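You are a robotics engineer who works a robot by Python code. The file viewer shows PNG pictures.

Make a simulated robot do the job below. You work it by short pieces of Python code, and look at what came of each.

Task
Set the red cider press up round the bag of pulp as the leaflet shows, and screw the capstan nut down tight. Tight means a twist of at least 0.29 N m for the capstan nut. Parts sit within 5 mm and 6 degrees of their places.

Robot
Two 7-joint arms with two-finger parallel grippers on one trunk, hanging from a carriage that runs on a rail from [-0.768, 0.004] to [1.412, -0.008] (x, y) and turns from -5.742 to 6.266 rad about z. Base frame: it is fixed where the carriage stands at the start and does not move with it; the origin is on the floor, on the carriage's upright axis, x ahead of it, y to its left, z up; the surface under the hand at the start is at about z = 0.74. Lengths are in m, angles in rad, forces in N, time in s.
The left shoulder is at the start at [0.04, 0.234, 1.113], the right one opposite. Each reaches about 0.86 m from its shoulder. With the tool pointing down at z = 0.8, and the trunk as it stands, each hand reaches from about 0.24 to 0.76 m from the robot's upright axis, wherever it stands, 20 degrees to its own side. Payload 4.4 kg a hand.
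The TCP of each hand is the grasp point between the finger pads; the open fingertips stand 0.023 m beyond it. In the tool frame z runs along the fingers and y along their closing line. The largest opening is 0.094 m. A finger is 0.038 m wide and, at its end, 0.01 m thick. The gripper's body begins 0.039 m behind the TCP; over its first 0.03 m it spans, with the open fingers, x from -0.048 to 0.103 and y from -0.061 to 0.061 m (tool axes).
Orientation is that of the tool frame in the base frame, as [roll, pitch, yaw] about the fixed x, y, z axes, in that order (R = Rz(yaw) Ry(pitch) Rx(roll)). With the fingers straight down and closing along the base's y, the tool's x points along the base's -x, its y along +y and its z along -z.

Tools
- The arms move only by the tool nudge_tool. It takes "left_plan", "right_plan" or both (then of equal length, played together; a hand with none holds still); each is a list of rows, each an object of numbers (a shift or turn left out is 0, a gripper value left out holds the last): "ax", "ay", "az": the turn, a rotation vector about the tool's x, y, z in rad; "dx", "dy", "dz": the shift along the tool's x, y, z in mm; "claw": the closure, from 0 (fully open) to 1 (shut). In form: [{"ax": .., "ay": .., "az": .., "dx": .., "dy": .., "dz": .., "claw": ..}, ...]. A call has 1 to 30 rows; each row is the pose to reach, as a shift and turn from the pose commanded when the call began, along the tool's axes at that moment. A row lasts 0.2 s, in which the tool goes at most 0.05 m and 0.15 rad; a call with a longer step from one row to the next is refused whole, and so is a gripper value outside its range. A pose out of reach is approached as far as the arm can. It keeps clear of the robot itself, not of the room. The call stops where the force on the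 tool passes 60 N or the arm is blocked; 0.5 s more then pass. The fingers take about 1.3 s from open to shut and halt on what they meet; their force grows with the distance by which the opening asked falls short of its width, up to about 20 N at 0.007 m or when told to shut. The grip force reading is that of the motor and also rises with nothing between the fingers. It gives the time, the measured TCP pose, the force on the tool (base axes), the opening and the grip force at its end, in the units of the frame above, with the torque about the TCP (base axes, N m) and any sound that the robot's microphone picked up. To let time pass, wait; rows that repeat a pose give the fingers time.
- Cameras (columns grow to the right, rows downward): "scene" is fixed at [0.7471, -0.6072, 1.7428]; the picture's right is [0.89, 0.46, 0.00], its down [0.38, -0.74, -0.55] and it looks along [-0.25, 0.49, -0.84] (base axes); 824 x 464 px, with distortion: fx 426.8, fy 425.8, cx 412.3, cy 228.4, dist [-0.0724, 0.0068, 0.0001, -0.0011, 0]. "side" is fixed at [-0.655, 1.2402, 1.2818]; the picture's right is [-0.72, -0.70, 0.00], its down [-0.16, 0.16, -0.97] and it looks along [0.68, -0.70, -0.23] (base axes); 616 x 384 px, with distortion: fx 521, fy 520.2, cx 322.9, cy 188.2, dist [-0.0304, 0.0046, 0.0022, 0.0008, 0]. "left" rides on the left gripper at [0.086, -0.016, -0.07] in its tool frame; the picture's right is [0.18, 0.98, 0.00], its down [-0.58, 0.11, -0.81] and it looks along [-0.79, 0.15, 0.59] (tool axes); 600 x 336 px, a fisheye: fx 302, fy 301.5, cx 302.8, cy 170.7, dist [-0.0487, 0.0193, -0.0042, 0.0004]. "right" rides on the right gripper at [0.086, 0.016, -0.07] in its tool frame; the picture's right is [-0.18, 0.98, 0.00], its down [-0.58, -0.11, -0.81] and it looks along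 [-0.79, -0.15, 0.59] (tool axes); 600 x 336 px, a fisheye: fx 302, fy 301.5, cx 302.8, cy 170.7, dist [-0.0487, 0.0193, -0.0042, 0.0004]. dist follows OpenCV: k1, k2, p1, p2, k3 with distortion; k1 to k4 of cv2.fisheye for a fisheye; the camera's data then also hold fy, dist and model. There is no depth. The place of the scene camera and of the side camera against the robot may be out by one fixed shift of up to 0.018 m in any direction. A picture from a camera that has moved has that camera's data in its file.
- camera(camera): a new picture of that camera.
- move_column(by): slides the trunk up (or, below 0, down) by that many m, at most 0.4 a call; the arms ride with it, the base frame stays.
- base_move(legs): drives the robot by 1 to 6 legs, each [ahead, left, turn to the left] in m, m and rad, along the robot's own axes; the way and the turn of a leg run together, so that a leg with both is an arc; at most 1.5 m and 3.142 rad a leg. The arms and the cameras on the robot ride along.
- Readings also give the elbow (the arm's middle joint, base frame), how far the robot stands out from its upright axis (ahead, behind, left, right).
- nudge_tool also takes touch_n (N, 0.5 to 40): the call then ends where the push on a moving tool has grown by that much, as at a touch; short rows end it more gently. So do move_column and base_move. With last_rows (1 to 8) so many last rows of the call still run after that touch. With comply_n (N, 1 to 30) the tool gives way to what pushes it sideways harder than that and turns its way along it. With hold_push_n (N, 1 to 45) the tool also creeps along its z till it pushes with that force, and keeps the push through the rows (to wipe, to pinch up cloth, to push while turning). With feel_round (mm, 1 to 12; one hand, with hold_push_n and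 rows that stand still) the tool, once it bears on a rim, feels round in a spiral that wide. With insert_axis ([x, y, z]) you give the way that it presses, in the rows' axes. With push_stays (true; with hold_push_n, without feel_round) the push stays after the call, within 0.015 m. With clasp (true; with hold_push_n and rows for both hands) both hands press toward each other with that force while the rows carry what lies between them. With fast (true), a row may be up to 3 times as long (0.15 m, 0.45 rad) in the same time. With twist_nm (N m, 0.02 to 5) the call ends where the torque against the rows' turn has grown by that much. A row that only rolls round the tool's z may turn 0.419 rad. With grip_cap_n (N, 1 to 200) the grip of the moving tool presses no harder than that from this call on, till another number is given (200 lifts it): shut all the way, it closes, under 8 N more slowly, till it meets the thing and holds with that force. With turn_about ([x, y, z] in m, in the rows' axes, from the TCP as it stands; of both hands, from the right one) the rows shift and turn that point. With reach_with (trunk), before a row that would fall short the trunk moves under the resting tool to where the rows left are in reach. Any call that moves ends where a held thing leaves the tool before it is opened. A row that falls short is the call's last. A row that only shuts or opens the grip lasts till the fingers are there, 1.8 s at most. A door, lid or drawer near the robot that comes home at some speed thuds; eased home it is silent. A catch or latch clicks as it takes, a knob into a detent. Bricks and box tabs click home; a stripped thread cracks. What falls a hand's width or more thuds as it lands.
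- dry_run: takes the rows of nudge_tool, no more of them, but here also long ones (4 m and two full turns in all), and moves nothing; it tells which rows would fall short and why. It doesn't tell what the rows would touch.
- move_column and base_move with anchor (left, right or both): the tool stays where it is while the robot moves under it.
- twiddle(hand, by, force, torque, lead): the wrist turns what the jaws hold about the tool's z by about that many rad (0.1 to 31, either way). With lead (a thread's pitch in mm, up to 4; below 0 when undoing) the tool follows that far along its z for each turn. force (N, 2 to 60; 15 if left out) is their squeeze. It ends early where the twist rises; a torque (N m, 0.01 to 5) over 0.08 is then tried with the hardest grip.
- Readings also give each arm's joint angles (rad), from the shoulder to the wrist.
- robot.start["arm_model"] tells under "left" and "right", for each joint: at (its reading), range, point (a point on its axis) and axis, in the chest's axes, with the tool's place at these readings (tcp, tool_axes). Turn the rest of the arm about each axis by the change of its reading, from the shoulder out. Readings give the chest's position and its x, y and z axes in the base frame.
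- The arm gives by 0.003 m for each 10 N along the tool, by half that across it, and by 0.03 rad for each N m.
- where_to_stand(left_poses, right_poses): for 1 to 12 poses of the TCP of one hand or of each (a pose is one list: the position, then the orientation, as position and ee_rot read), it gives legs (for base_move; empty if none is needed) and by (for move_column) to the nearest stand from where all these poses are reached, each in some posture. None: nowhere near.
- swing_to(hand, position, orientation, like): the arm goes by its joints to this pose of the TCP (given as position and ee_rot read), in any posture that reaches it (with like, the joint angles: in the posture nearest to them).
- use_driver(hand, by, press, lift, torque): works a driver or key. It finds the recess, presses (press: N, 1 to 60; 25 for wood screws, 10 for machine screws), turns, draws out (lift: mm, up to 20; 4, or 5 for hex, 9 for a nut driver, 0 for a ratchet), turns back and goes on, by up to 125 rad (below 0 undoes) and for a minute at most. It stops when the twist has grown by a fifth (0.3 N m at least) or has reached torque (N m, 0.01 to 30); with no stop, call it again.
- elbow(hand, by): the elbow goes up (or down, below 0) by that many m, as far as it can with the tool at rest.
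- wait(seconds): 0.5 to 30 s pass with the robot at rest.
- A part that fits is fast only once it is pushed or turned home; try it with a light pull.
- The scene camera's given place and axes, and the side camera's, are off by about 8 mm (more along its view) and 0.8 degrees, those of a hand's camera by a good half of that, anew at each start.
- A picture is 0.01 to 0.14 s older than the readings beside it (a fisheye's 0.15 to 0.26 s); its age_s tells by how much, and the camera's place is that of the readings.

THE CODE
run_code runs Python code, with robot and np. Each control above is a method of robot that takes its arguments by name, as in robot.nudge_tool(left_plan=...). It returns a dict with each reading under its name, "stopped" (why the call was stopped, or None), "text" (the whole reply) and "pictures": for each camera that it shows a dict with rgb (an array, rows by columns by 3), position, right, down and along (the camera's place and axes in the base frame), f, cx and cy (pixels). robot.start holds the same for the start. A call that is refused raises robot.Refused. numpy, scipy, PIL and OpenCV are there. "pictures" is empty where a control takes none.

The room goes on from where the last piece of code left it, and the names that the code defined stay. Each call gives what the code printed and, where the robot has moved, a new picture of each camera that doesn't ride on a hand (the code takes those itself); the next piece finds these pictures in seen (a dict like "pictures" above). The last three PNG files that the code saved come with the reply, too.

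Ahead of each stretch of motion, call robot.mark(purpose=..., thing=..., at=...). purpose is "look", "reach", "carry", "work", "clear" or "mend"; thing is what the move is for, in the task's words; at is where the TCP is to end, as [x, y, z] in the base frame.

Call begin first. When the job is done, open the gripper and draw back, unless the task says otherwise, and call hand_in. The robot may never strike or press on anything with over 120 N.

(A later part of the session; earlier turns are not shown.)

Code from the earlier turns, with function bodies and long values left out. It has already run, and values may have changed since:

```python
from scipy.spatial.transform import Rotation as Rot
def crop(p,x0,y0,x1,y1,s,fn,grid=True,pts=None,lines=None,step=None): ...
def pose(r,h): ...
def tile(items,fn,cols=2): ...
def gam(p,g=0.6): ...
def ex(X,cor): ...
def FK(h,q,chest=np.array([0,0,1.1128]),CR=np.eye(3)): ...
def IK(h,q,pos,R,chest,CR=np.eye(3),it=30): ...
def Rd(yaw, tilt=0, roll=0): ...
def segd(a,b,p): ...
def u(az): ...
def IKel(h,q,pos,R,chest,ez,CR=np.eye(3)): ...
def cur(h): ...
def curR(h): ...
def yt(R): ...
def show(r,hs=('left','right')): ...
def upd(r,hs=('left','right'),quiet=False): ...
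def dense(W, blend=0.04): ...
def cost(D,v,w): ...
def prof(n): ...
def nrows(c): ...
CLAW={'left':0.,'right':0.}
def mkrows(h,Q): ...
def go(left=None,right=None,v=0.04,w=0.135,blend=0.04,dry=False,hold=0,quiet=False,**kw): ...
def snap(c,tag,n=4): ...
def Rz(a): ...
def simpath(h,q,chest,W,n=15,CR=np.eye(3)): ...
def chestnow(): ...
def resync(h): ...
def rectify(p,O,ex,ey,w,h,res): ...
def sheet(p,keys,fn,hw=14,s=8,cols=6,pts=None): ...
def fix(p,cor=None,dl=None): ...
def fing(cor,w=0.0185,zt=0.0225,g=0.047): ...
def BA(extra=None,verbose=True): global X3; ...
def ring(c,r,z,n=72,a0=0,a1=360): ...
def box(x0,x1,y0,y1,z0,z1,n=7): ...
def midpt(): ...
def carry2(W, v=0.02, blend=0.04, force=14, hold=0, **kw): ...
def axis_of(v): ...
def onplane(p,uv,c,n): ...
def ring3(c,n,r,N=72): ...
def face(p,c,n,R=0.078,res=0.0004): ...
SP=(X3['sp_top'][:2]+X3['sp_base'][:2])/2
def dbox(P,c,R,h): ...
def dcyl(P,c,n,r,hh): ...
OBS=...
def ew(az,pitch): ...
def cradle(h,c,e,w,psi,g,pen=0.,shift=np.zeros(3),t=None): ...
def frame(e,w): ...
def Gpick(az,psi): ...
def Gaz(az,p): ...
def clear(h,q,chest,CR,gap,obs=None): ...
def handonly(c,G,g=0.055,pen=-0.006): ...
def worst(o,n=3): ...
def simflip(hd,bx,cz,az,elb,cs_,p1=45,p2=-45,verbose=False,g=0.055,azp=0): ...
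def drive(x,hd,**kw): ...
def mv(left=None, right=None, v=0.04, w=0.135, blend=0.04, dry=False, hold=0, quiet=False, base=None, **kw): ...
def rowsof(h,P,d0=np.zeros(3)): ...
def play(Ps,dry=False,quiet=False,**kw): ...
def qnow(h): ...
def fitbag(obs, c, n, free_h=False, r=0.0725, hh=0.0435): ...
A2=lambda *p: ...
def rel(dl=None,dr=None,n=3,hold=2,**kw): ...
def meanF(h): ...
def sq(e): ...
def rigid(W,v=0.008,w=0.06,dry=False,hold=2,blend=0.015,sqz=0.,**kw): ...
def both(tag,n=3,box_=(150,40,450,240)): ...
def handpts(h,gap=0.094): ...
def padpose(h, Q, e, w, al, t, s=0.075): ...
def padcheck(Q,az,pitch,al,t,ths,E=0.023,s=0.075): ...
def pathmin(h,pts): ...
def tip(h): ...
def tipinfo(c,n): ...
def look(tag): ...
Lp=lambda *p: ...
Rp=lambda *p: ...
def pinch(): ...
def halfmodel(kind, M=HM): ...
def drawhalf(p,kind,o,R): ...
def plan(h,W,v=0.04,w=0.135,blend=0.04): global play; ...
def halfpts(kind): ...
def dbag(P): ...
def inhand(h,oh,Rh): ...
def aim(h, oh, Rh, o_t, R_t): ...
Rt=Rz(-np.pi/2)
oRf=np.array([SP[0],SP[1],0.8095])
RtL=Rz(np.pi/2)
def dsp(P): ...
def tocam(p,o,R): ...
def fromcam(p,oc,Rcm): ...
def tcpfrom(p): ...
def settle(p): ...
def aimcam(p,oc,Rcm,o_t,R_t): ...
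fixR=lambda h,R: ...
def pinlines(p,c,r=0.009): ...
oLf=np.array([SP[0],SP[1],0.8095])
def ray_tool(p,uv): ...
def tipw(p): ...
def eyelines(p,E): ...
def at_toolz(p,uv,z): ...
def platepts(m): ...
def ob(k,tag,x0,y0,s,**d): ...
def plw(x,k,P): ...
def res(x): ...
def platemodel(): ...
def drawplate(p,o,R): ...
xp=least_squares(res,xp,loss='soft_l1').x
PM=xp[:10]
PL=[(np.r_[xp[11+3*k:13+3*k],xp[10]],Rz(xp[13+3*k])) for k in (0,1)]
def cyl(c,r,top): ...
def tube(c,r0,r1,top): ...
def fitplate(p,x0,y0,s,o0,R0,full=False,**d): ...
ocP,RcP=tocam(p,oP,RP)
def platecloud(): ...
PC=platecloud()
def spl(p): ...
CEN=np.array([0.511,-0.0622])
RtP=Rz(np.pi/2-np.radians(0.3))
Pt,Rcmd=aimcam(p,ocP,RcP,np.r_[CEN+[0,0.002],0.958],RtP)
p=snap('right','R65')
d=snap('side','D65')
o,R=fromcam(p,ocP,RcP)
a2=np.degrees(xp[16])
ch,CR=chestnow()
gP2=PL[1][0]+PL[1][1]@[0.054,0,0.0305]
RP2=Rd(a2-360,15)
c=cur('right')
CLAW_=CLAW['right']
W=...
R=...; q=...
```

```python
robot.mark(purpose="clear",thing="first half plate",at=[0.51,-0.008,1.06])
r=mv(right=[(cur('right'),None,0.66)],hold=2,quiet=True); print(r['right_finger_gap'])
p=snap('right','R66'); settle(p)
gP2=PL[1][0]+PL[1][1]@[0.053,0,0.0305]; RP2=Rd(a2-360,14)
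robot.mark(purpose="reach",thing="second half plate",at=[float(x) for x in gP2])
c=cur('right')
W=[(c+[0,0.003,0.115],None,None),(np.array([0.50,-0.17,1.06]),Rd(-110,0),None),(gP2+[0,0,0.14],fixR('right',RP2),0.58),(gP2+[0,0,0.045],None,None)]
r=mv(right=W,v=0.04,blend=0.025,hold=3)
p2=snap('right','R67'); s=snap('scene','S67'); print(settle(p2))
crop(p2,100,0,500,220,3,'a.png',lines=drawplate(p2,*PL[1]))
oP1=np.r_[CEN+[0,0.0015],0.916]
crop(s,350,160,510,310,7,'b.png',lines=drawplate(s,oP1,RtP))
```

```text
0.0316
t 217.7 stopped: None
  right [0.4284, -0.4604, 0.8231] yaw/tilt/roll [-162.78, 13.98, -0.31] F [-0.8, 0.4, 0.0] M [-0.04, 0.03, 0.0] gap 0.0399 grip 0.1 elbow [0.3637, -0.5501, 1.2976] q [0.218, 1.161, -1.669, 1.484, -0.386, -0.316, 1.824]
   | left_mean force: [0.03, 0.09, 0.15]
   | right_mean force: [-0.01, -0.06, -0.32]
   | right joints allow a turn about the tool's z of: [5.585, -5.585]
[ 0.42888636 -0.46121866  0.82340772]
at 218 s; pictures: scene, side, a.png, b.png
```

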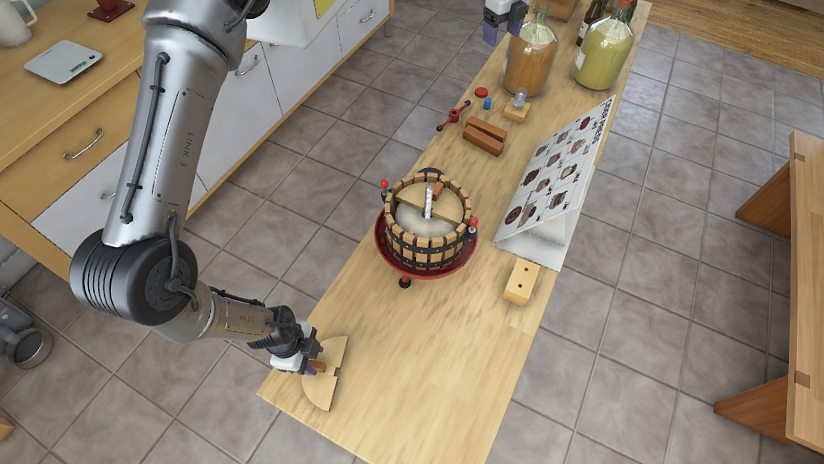

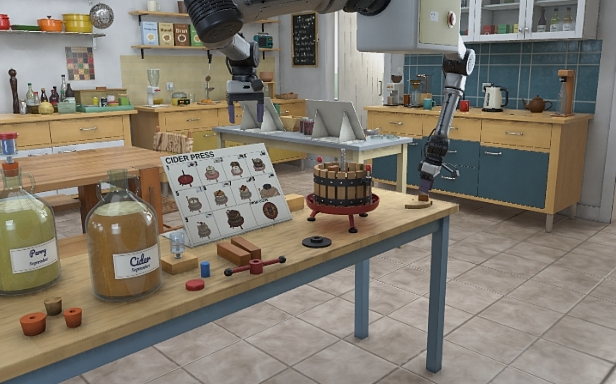

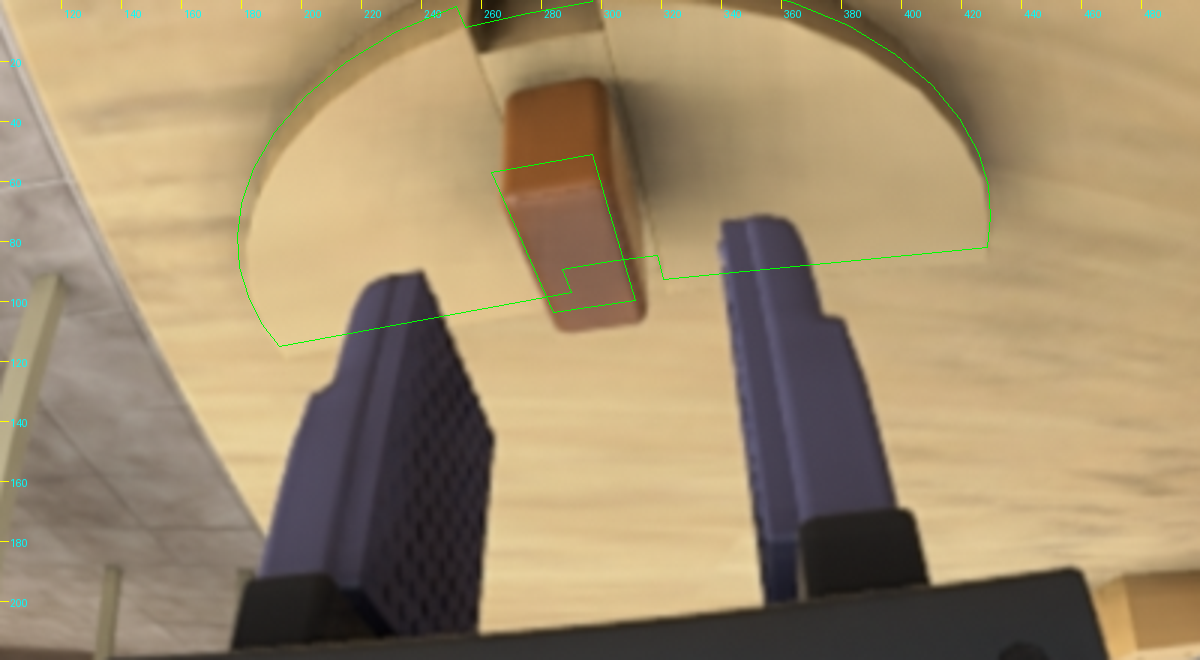

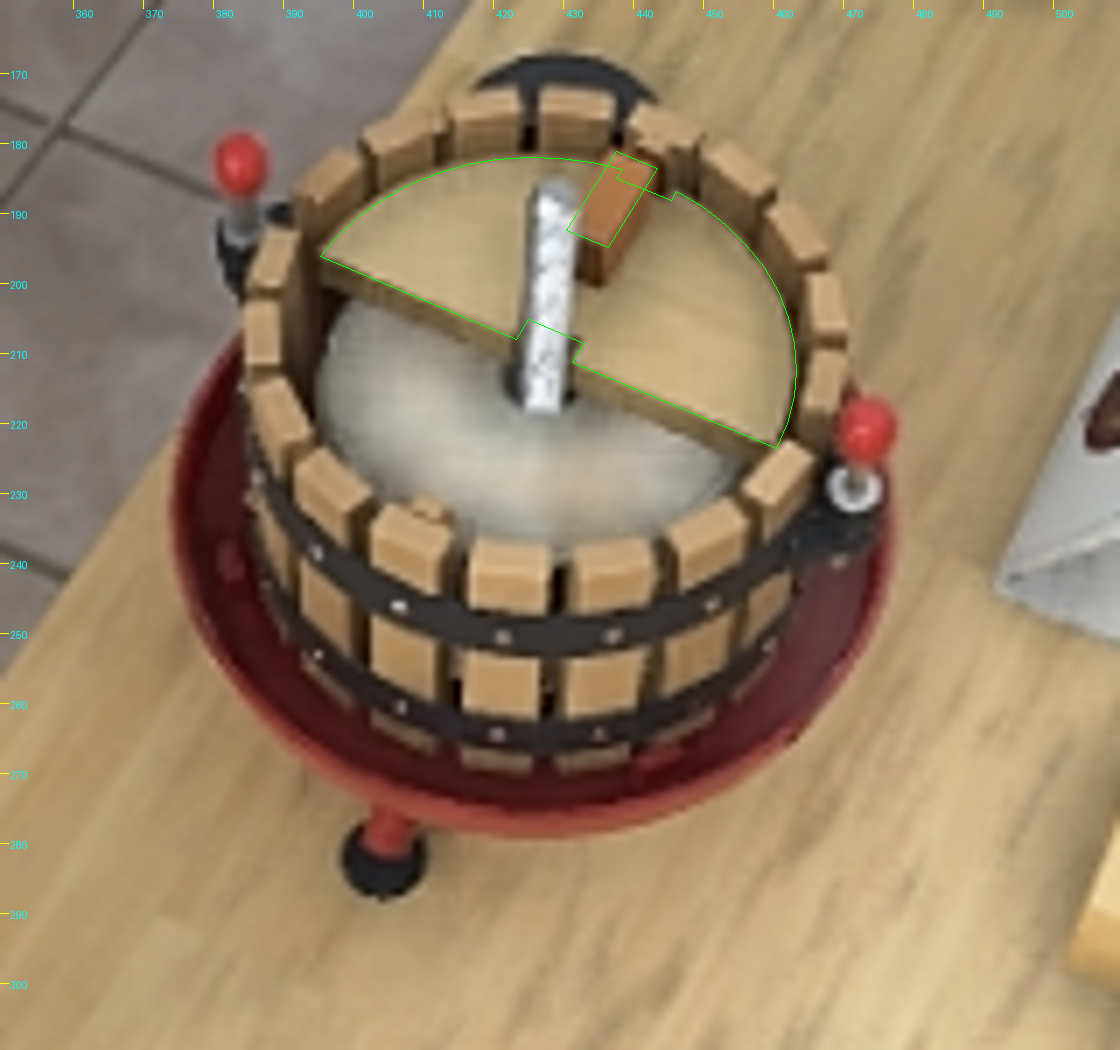

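```python
PM[7]=0.0088
oP2,RP2w=fitplate(p2,100,0,3,*PL[1],o4=(479,55),o3=(603,29),h3=(499,199),h4=(609,179),h2=(555,336),h1=(650,323))
crop(p2,100,0,500,220,3,'b.png',lines=drawplate(p2,oP2,RP2w))
t_,R_=tcpfrom(p2); gP2=oP2+RP2w@[0.053,0,0.0305]+(cur('right')-t_)
yaw2=np.degrees(np.arctan2(RP2w[1,0],RP2w[0,0])); print(gP2,yaw2)
r=mv(right=[(gP2+[0,0,0.018],fixR('right',Rd(yaw2,14)),0.6),(gP2+[0,0,0.001],None,0.62)],v=0.016,blend=0.01,hold=3)
p=snap('right','R68'); print(settle(p),gP2)
crop(p,100,0,500,220,3,'a.png',lines=drawplate(p,oP2,RP2w))
```

```text
fit [ 0.0062  0.002  -0.005 ] [-0.1 -0.2 -0.1  0.6 -0.3  0.6  0.6  0.9  0.3 -1.3 -0.5 -1.3]
[ 0.43986281 -0.46075581  0.78237663] -162.62740323424043
t 219.2 stopped: None
  right [0.4379, -0.4602, 0.7847] yaw/tilt/roll [-162.78, 13.98, 0.2] F [-0.4, -0.6, 0.4] M [0.03, 0.0, -0.01] gap 0.0363 grip 0.0 elbow [0.36, -0.5297, 1.2607] q [0.18, 1.052, -1.607, 1.304, -0.417, -0.232, 1.843]
   | left_mean force: [0.09, 0.11, -0.17]
   | right_mean force: [0.14, -0.16, -0.03]
   | right joints allow a turn about the tool's z of: [5.411, -5.76]
[ 0.43857936 -0.46023471  0.78440757] [ 0.43986281 -0.46075581  0.78237663]
at 219 s; pictures: scene, side, b.png, a.png
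```

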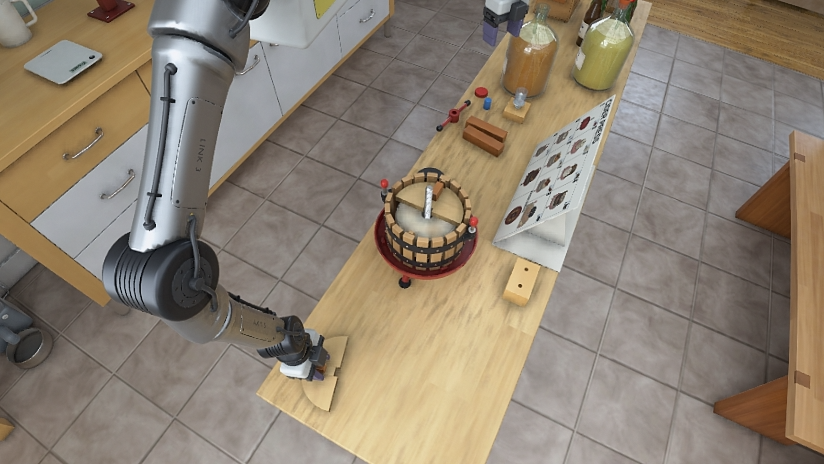

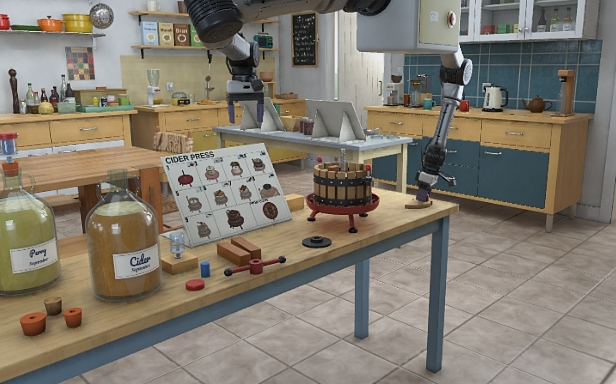

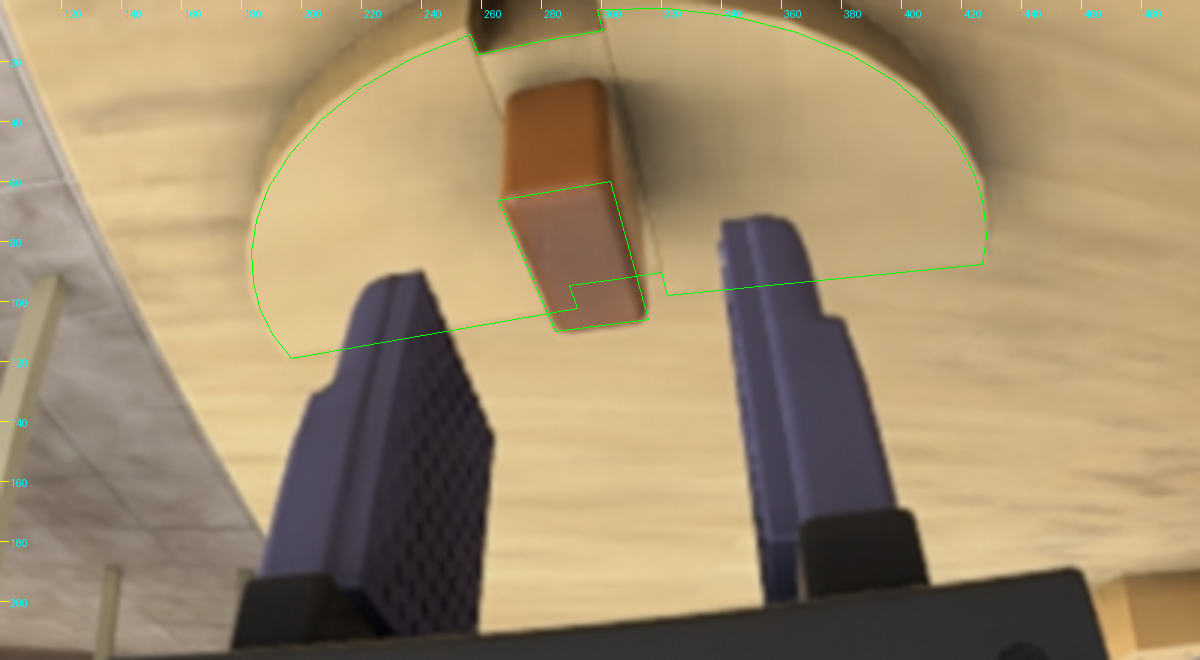

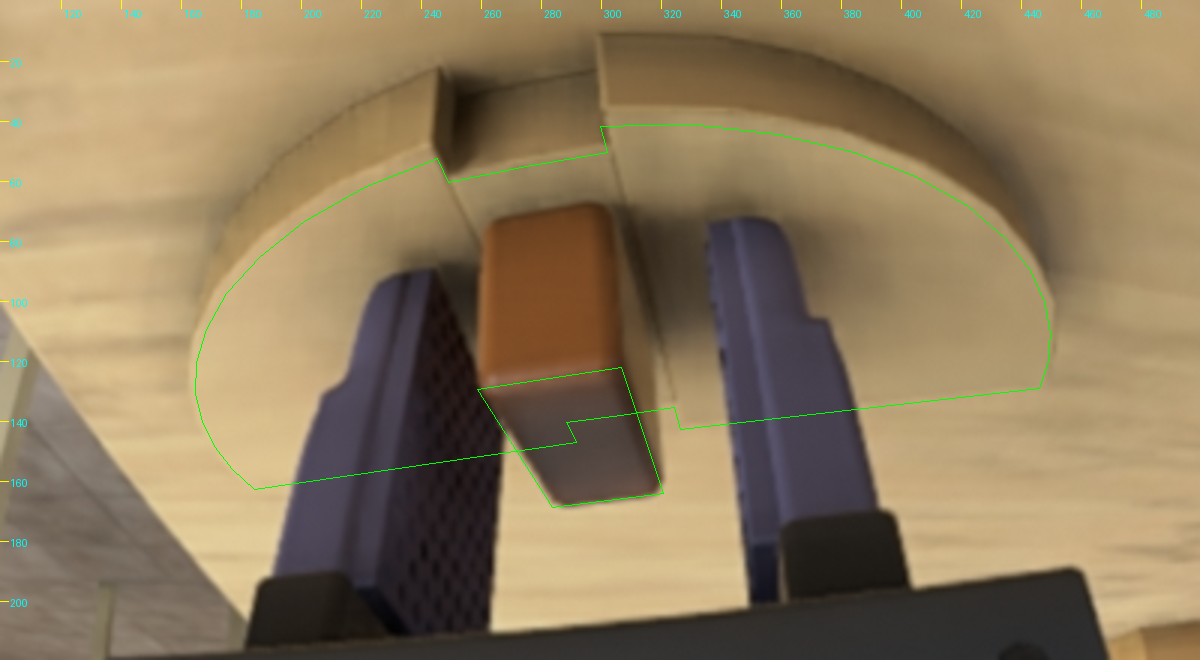

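```python
c=cur('right')
r=mv(right=[(c+[0.0003,-0.001,0],None,1.0)],hold=5)
p=snap('right','R69'); print(settle(p))
crop(p,140,0,480,190,3.5,'a.png',lines=drawplate(p,oP2,RP2w))
```

```text
t 220.5 stopped: None
  right [0.4382, -0.4607, 0.7853] yaw/tilt/roll [-162.78, 13.98, 0.09] F [-0.4, 0.0, 0.4] M [-0.06, -0.04, -0.01] gap 0.0175 grip 19.7 elbow [0.3646, -0.527, 1.263] q [0.18, 1.052, -1.606, 1.302, -0.417, -0.23, 1.843]
   | left_mean force: [-0.03, -0.2, 0.1]
   | right_mean force: [0.2, -0.3, -0.04]
   | right joints allow a turn about the tool's z of: [5.411, -5.76]
[ 0.43915595 -0.46104441  0.78454579]
at 221 s; pictures: scene, side, a.png
```

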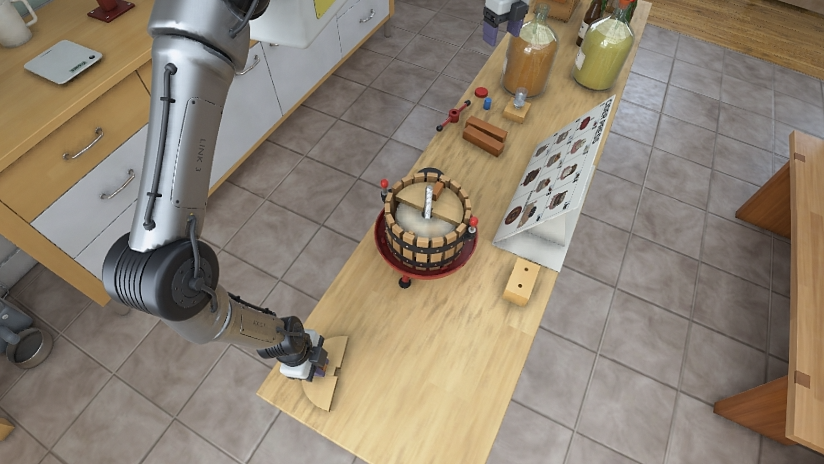

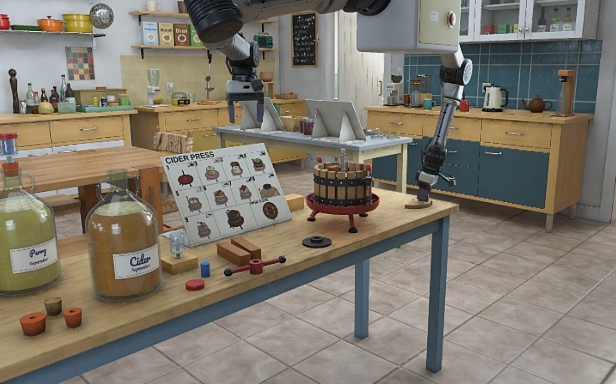

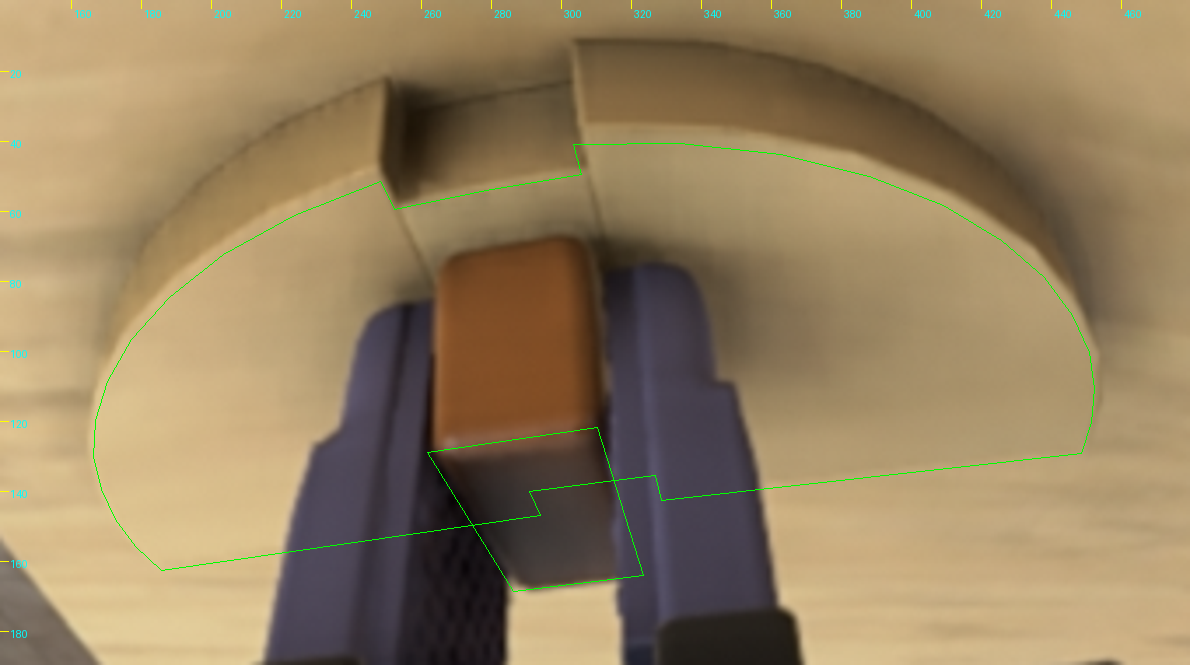

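```python
oP,RP=fitplate(p,140,0,3.5,oP2,RP2w,o1=(585,122),o2=(381,163),h3=(432,449),h4=(604,423))
ocP,RcP=tocam(p,oP,RP); t_,R_=tcpfrom(p); ohP=R_.T@(oP-t_); RhP=R_.T@RP
RtP2=Rz(-np.pi/2-np.radians(0.3))
Pt,Rcmd=aimcam(p,ocP,RcP,np.r_[CEN+[0,-0.021],0.978],RtP2); print(Pt)
c=cur('right')
W=[(c+[0,0,0.06],None,None),(np.array([0.48,-0.32,0.99]),Rd(-125,14),None),(Pt+[0,-0.06,0.012],Rcmd,None),(Pt,None,None)]
q=qnow('right'); ch,CR=chestnow()
for Pp,R,cl in plan('right',W,v=0.035,blend=0.04):
    q,e=IK('right',q,Pp,R,ch,CR); Hp=Pp+(ohP+PC@RhP.T)@R.T
    print(Pp.round(3),{k:round(float(OBS[k](Hp).min()),3) for k in ('basket','spindle','pinB','pinA')},worst(clear('right',q,ch,CR,0.02),2),q.round(2))
rr=mv(right=W,dry=True)
if rr['text'].startswith('every row'):
    robot.mark(purpose="carry",thing="second half plate",at=[0.511,-0.117,0.948])
    r=mv(right=W,v=0.035,blend=0.04,hold=3)
    p=snap('right','R70'); s=snap('scene','S70'); d=snap('side','D70'); print(settle(p))
    o,R=fromcam(p,ocP,RcP); print(o,o[:2]-CEN,Rot.from_matrix(R@RtP2.T).as_rotvec(degrees=True))
    crop(p,140,0,480,220,3.5,'a.png',lines=drawplate(p,o,R)+spl(p)+drawhalf(p,'R',oRf,Rt))
    crop(d,300,130,390,200,11,'c.png',lines=drawplate(d,o,R))
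    crop(s,350,160,510,310,7,'b.png',lines=drawplate(s,o,R))
```

```text
fit [-0.0021 -0.0002 -0.0091] [-1.   2.2  1.1  0.8 -0.2 -2.4  0.1 -1.9]
[ 0.5103923  -0.13399167  1.01036144]
[ 0.439 -0.461  0.796] {'basket': 0.203, 'spindle': 0.298, 'pinB': 0.298, 'pinA': 0.33} [('rH-table', 0.03), ('rA-table', 0.124)] [ 0.21  1.09 -1.65  1.35 -0.39 -0.25  1.82]
[ 0.439 -0.461  0.821] {'basket': 0.203, 'spindle': 0.298, 'pinB': 0.298, 'pinA': 0.33} [('rH-table', 0.055), ('rA-table', 0.149)] [ 0.26  1.15 -1.7   1.46 -0.34 -0.29  1.78]
[ 0.442 -0.45   0.852] {'basket': 0.191, 'spindle': 0.286, 'pinB': 0.286, 'pinA': 0.32} [('rH-table', 0.086), ('rA-table', 0.18)] [ 0.36  1.22 -1.79  1.6  -0.26 -0.34  1.68]
[ 0.448 -0.429  0.878] {'basket': 0.17, 'spindle': 0.265, 'pinB': 0.264, 'pinA': 0.303} [('rH-table', 0.112), ('rA-table', 0.205)] [ 0.48  1.26 -1.89  1.72 -0.17 -0.38  1.51]
[ 0.455 -0.406  0.901] {'basket': 0.148, 'spindle': 0.243, 'pinB': 0.24, 'pinA': 0.286} [('rH-table', 0.135), ('rH-basket', 0.189)] [ 0.61  1.28 -1.99  1.82 -0.07 -0.42  1.34]
[ 0.462 -0.383  0.925] {'basket': 0.128, 'spindle': 0.223, 'pinB': 0.218, 'pinA': 0.271} [('rH-table', 0.159), ('rH-basket', 0.171)] [ 0.72  1.3  -2.06  1.92  0.04 -0.47  1.15]
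[ 0.468 -0.361  0.948] {'basket': 0.109, 'spindle': 0.204, 'pinB': 0.197, 'pinA': 0.257} [('rH-basket', 0.159), ('rH-rim', 0.174)] [ 0.84  1.31 -2.13  2.01  0.15 -0.51  0.98]
[ 0.475 -0.337  0.971] {'basket': 0.091, 'spindle': 0.186, 'pinB': 0.176, 'pinA': 0.243} [('rH-basket', 0.145), ('rH-rim', 0.171)] [ 0.94  1.31 -2.18  2.09  0.25 -0.56  0.81]
[ 0.482 -0.311  0.989] {'basket': 0.073, 'spindle': 0.168, 'pinB': 0.154, 'pinA': 0.223} [('rH-basket', 0.122), ('rH-rim', 0.168)] [ 1.03  1.29 -2.22  2.15  0.35 -0.61  0.65]
[ 0.489 -0.285  0.999] {'basket': 0.059, 'spindle': 0.152, 'pinB': 0.134, 'pinA': 0.196} [('rH-basket', 0.102), ('rH-rim', 0.165)] [ 1.09  1.24 -2.25  2.18  0.42 -0.65  0.53]
[ 0.495 -0.259  1.006] {'basket': 0.044, 'spindle': 0.133, 'pinB': 0.116, 'pinA': 0.164} [('rH-basket', 0.084), ('rH-spindle', 0.163)] [ 1.15  1.17 -2.27  2.2   0.48 -0.68  0.43]
[ 0.501 -0.233  1.012] {'basket': 0.032, 'spindle': 0.111, 'pinB': 0.099, 'pinA': 0.128} [('rH-basket', 0.072), ('rH-spindle', 0.138)] [ 1.2   1.09 -2.3   2.21  0.54 -0.71  0.33]
[ 0.507 -0.203  1.018] {'basket': 0.033, 'spindle': 0.083, 'pinB': 0.08, 'pinA': 0.088} [('rH-basket', 0.064), ('rH-spindle', 0.11)] [ 1.24  1.   -2.31  2.21  0.6  -0.73  0.26]
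[ 0.51  -0.17   1.017] {'basket': 0.033, 'spindle': 0.05, 'pinB': 0.054, 'pinA': 0.052} [('rH-basket', 0.056), ('rH-spindle', 0.077)] [ 1.25  0.89 -2.29  2.2   0.63 -0.77  0.26]
[ 0.51  -0.145  1.013] {'basket': 0.028, 'spindle': 0.026, 'pinB': 0.033, 'pinA': 0.031} [('rH-basket', 0.048), ('rH-spindle', 0.052)] [ 1.22  0.82 -2.26  2.18  0.63 -0.8   0.31]
[ 0.51  -0.134  1.01 ] {'basket': 0.026, 'spindle': 0.015, 'pinB': 0.024, 'pinA': 0.024} [('rH-spindle', 0.041), ('rH-basket', 0.046)] [ 1.2   0.79 -2.24  2.17  0.63 -0.81  0.33]
15 rows: every row is in reach
t 224.4 stopped: None
  right [0.5154, -0.1347, 1.0105] yaw/tilt/roll [-89.78, 14.15, 0.14] F [1.1, 0.0, -1.4] M [-0.01, 0.0, 0.03] gap 0.0175 grip 20.0 elbow [0.5532, -0.4517, 1.3411] q [1.138, 0.84, -2.136, 2.164, 0.681, -0.845, 0.237]
   | left_mean force: [-0.01, 0.0, 0.11]
   | right_mean force: [-0.32, -0.06, -1.02]
   | right joints allow a turn about the tool's z of: [4.538, -3.665]
[ 0.51640798 -0.13599116  1.01065807]
[ 0.51697521 -0.08613348  0.97923073] [ 0.00597521 -0.02393348] [0.02394659 0.06434361 0.06386816]
at 224 s; pictures: scene, side, a.png, c.png, b.png
```

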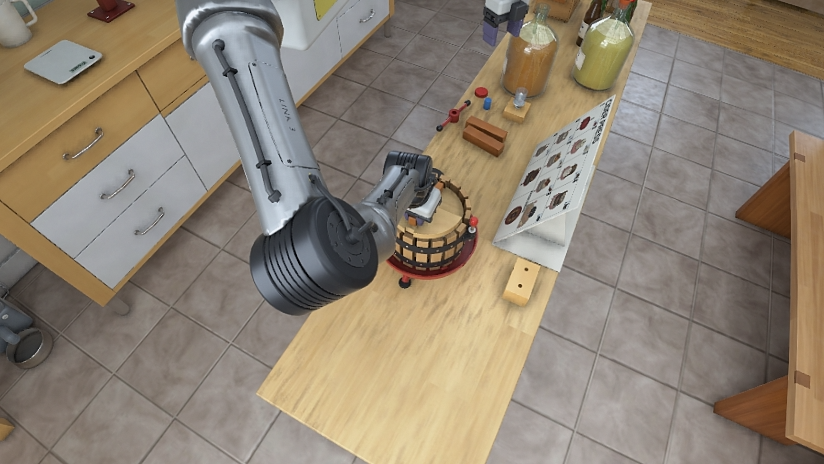

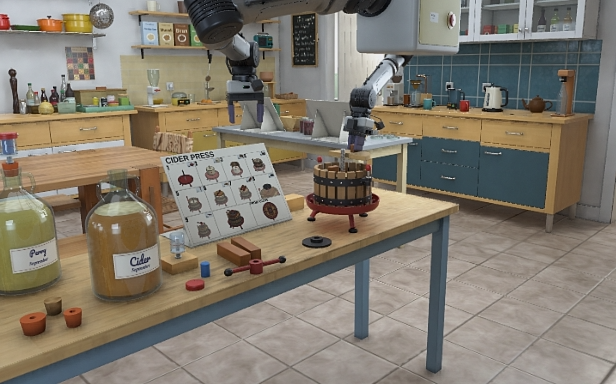

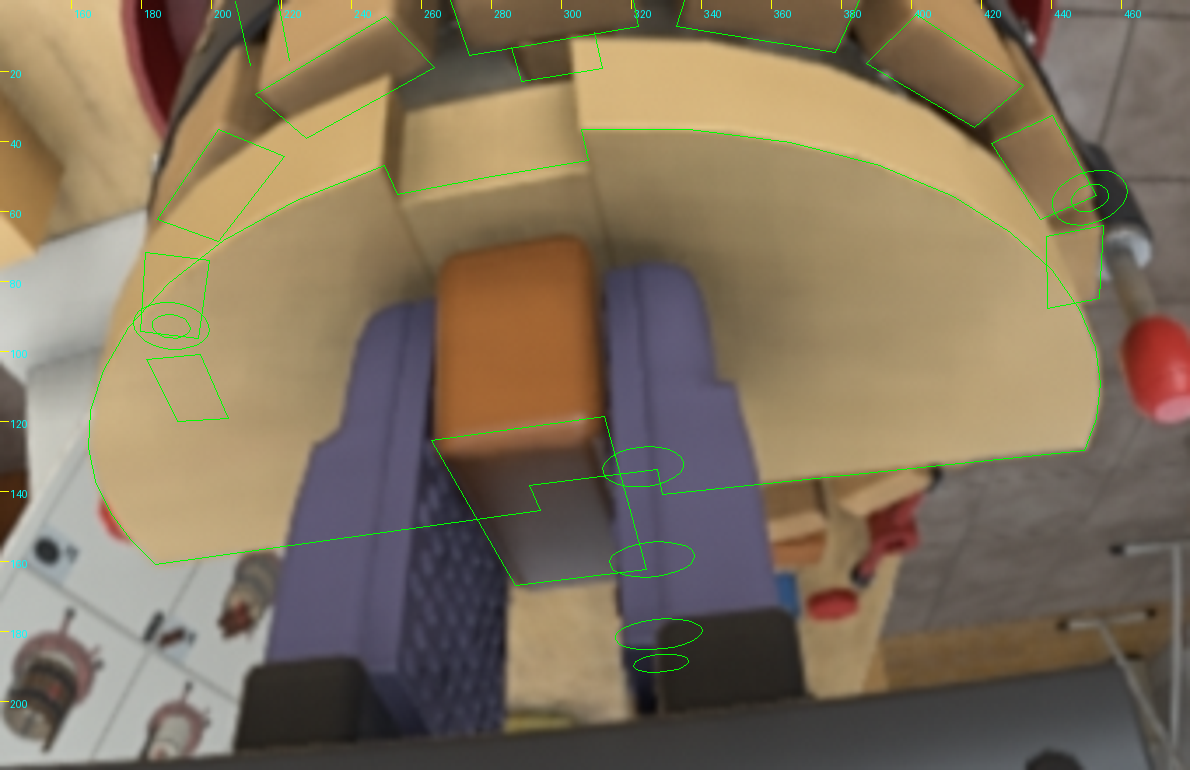

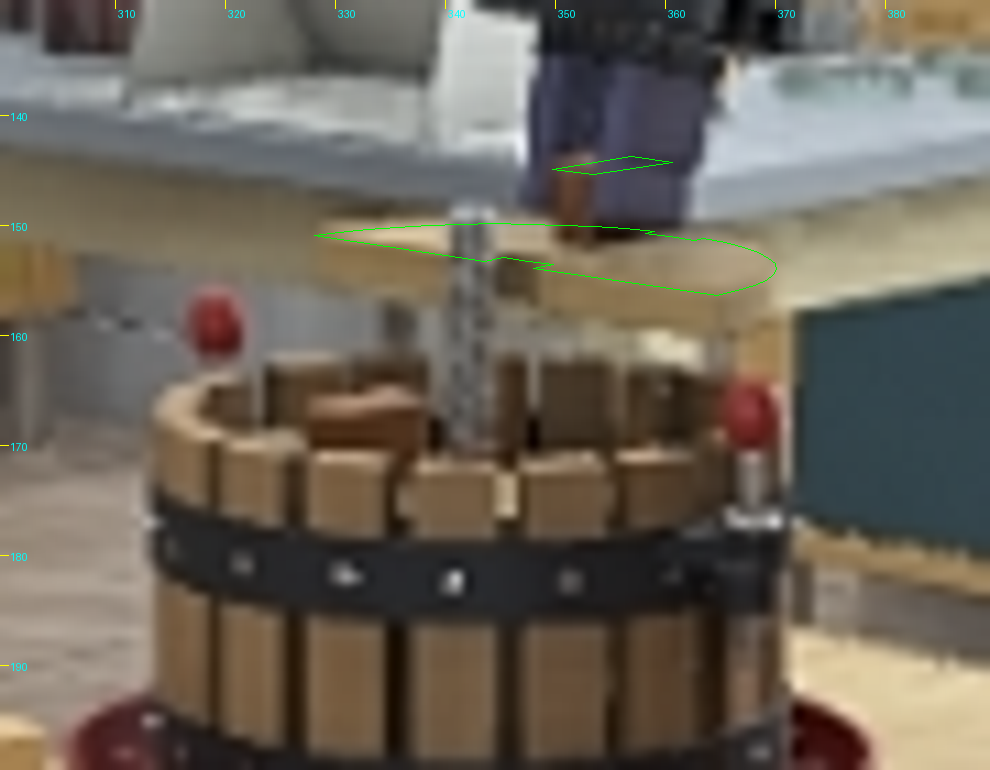

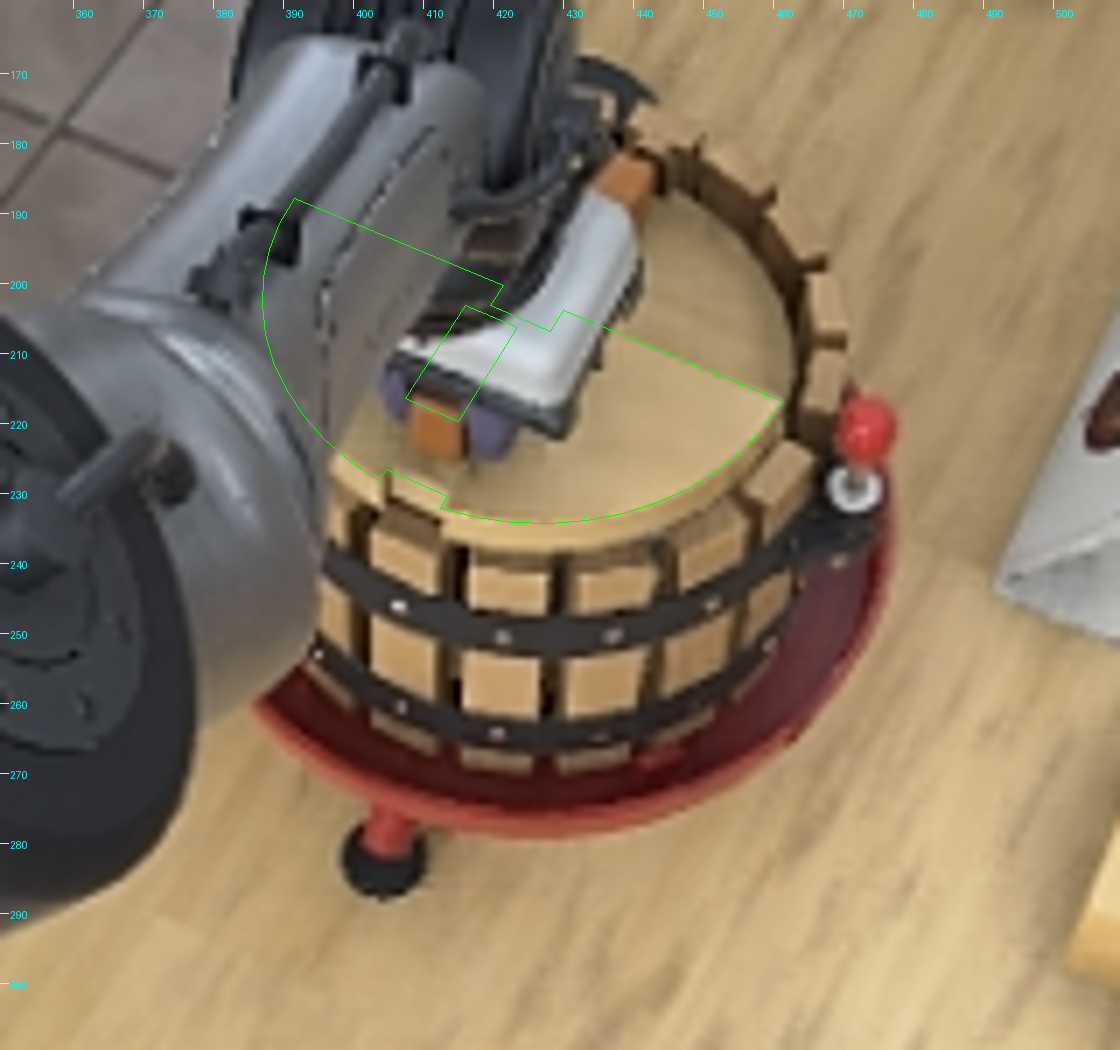

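```python
Pt,Rcmd=aimcam(p,ocP,RcP,np.r_[CEN+[0,-0.0025],0.959],RtP2); c=cur('right'); print(Pt-c)
r=mv(right=[(np.r_[Pt[0],c[1]+0.009,c[2]-0.006],Rcmd,None),(Pt,None,None)],v=0.006,blend=0.004,hold=3,touch_n=4)
p=snap('right','R71'); d=snap('side','D71'); s=snap('scene','S71'); print(settle(p))
o,R=fromcam(p,ocP,RcP); print(o,o[:2]-CEN,Rot.from_matrix(R@RtP2.T).as_rotvec(degrees=True))
crop(p,140,0,480,220,3.5,'a.png',lines=drawplate(p,o,R)+drawhalf(p,'R',oRf,Rt))
crop(s,350,160,510,310,7,'b.png',lines=drawplate(s,o,R))
```

```text
[-0.0060677   0.02144625 -0.02020891]
t 226.7 stopped: None
  right [0.5096, -0.1137, 0.9922] yaw/tilt/roll [-89.78, 14.04, 0.14] F [0.8, 0.4, -1.5] M [-0.01, -0.01, 0.0] gap 0.0175 grip 20.1 elbow [0.5556, -0.4301, 1.3183] q [1.075, 0.766, -2.112, 2.114, 0.641, -0.86, 0.284]
   | left_mean force: [-0.28, -0.18, 0.09]
   | right_mean force: [0.43, -0.34, -1.39]
   | right joints allow a turn about the tool's z of: [4.363, -3.665]
[ 0.50999106 -0.11407323  0.99160756]
[ 0.50996563 -0.06326006  0.95949025] [-0.00103437 -0.00106006] [ 0.09123532  0.13415815 -0.00636301]
at 227 s; pictures: scene, side, a.png, b.png
```

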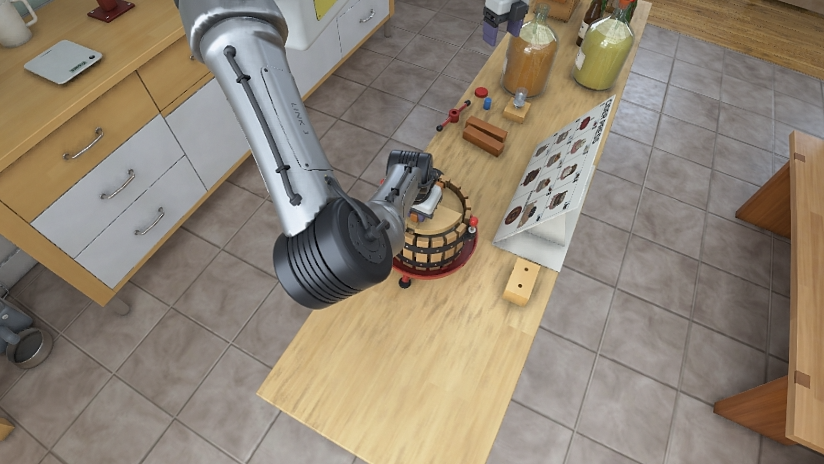

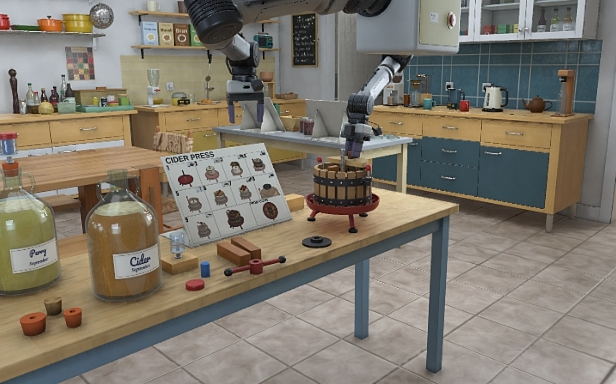

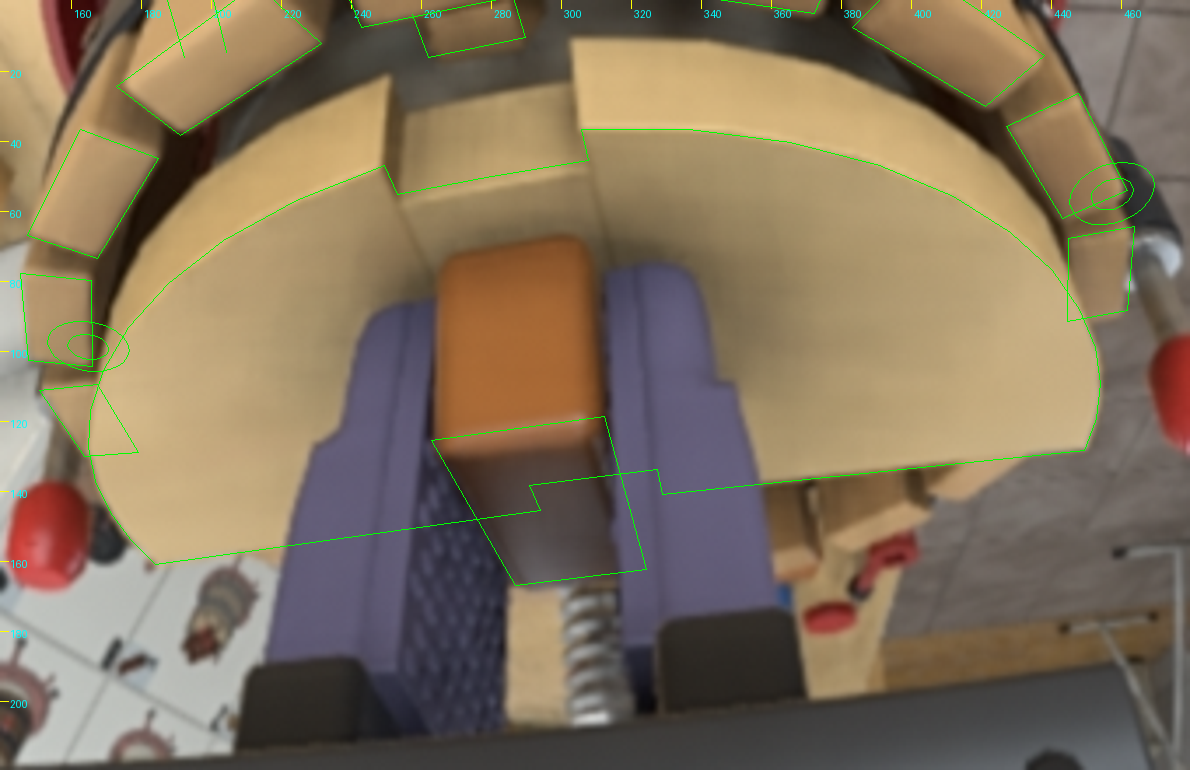

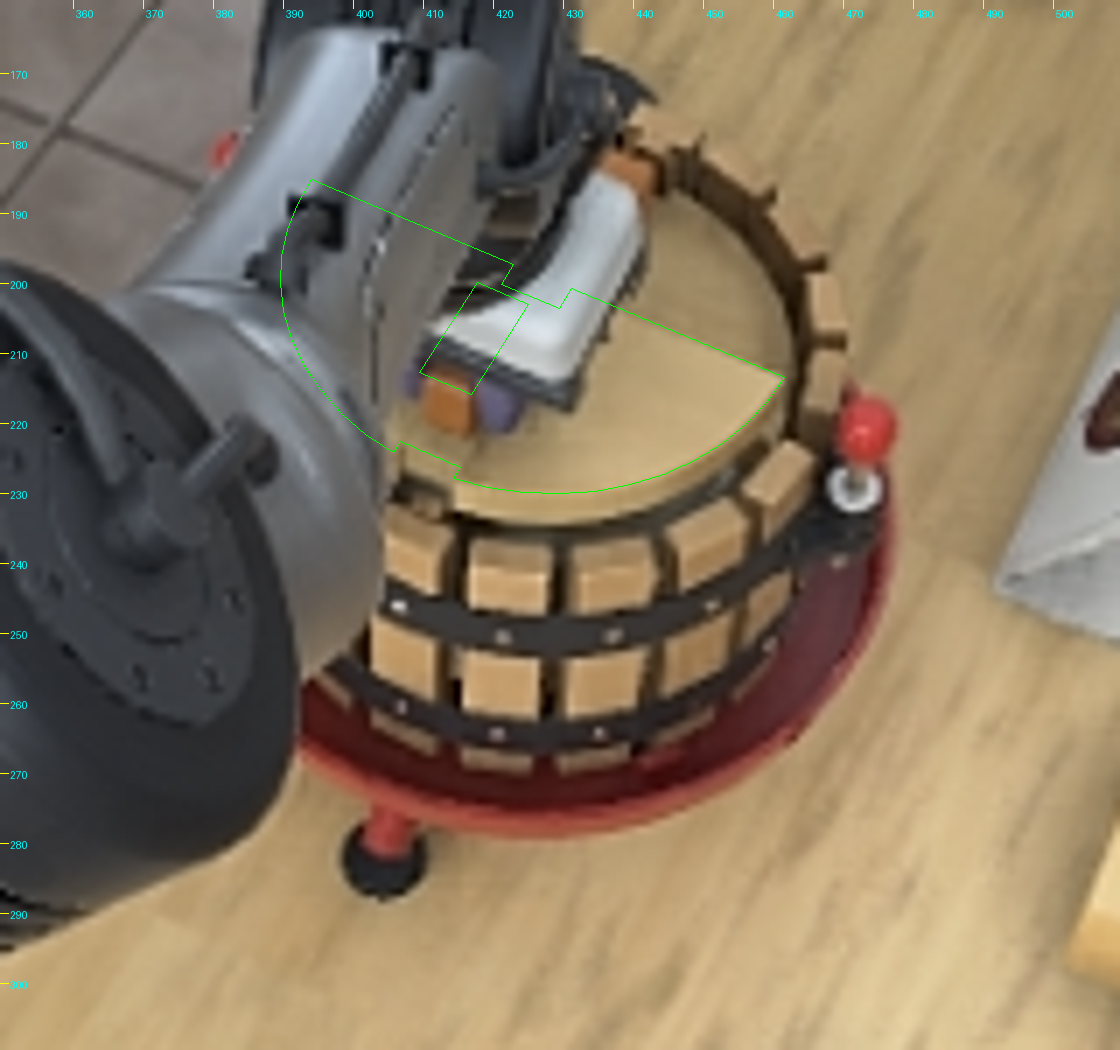

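```python
c=cur('right')
r=mv(right=[(c+[0.0005,-0.0012,-0.003],None,None),(c+[0.0005,-0.0012,-0.05],None,None)],v=0.005,blend=0.002,touch_n=4)
p=snap('right','R72'); d=snap('side','D72'); s=snap('scene','S72'); print(settle(p))
o,R=fromcam(p,ocP,RcP); print(o,o[:2]-CEN,Rot.from_matrix(R@RtP2.T).as_rotvec(degrees=True))
crop(p,100,0,520,240,2.8,'a.png',lines=drawplate(p,o,R)+drawhalf(p,'R',oRf,Rt))
crop(s,350,160,510,310,7,'b.png',lines=drawplate(s,o,R))
```

```text
t 228.1 stopped: stopped in row 4 (right hand): the force on the tool changed by as much as was asked; the commanded pose now lies on the row's line, as far along as the tool got
  right [0.5101, -0.1154, 0.9843] yaw/tilt/roll [-89.78, 14.04, 0.14] F [0.2, 0.3, 1.0] M [-0.05, 0.05, 0.02] gap 0.0175 grip 20.2 elbow [0.5561, -0.4272, 1.3143] q [1.063, 0.763, -2.112, 2.093, 0.635, -0.85, 0.279]
   | right joints allow a turn about the tool's z of: [4.363, -3.665]
   | stopped in row 4 (right hand): the force on the tool changed by as much as was asked; the commanded pose now lies on the row's line, as far along as the tool got
[ 0.51033302 -0.11577404  0.98443664]
[ 0.51010467 -0.06498463  0.95301182] [-0.00089533 -0.00278463] [0.05104954 0.02878393 0.10892487]
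at 228 s; pictures: scene, side, a.png, b.png
```

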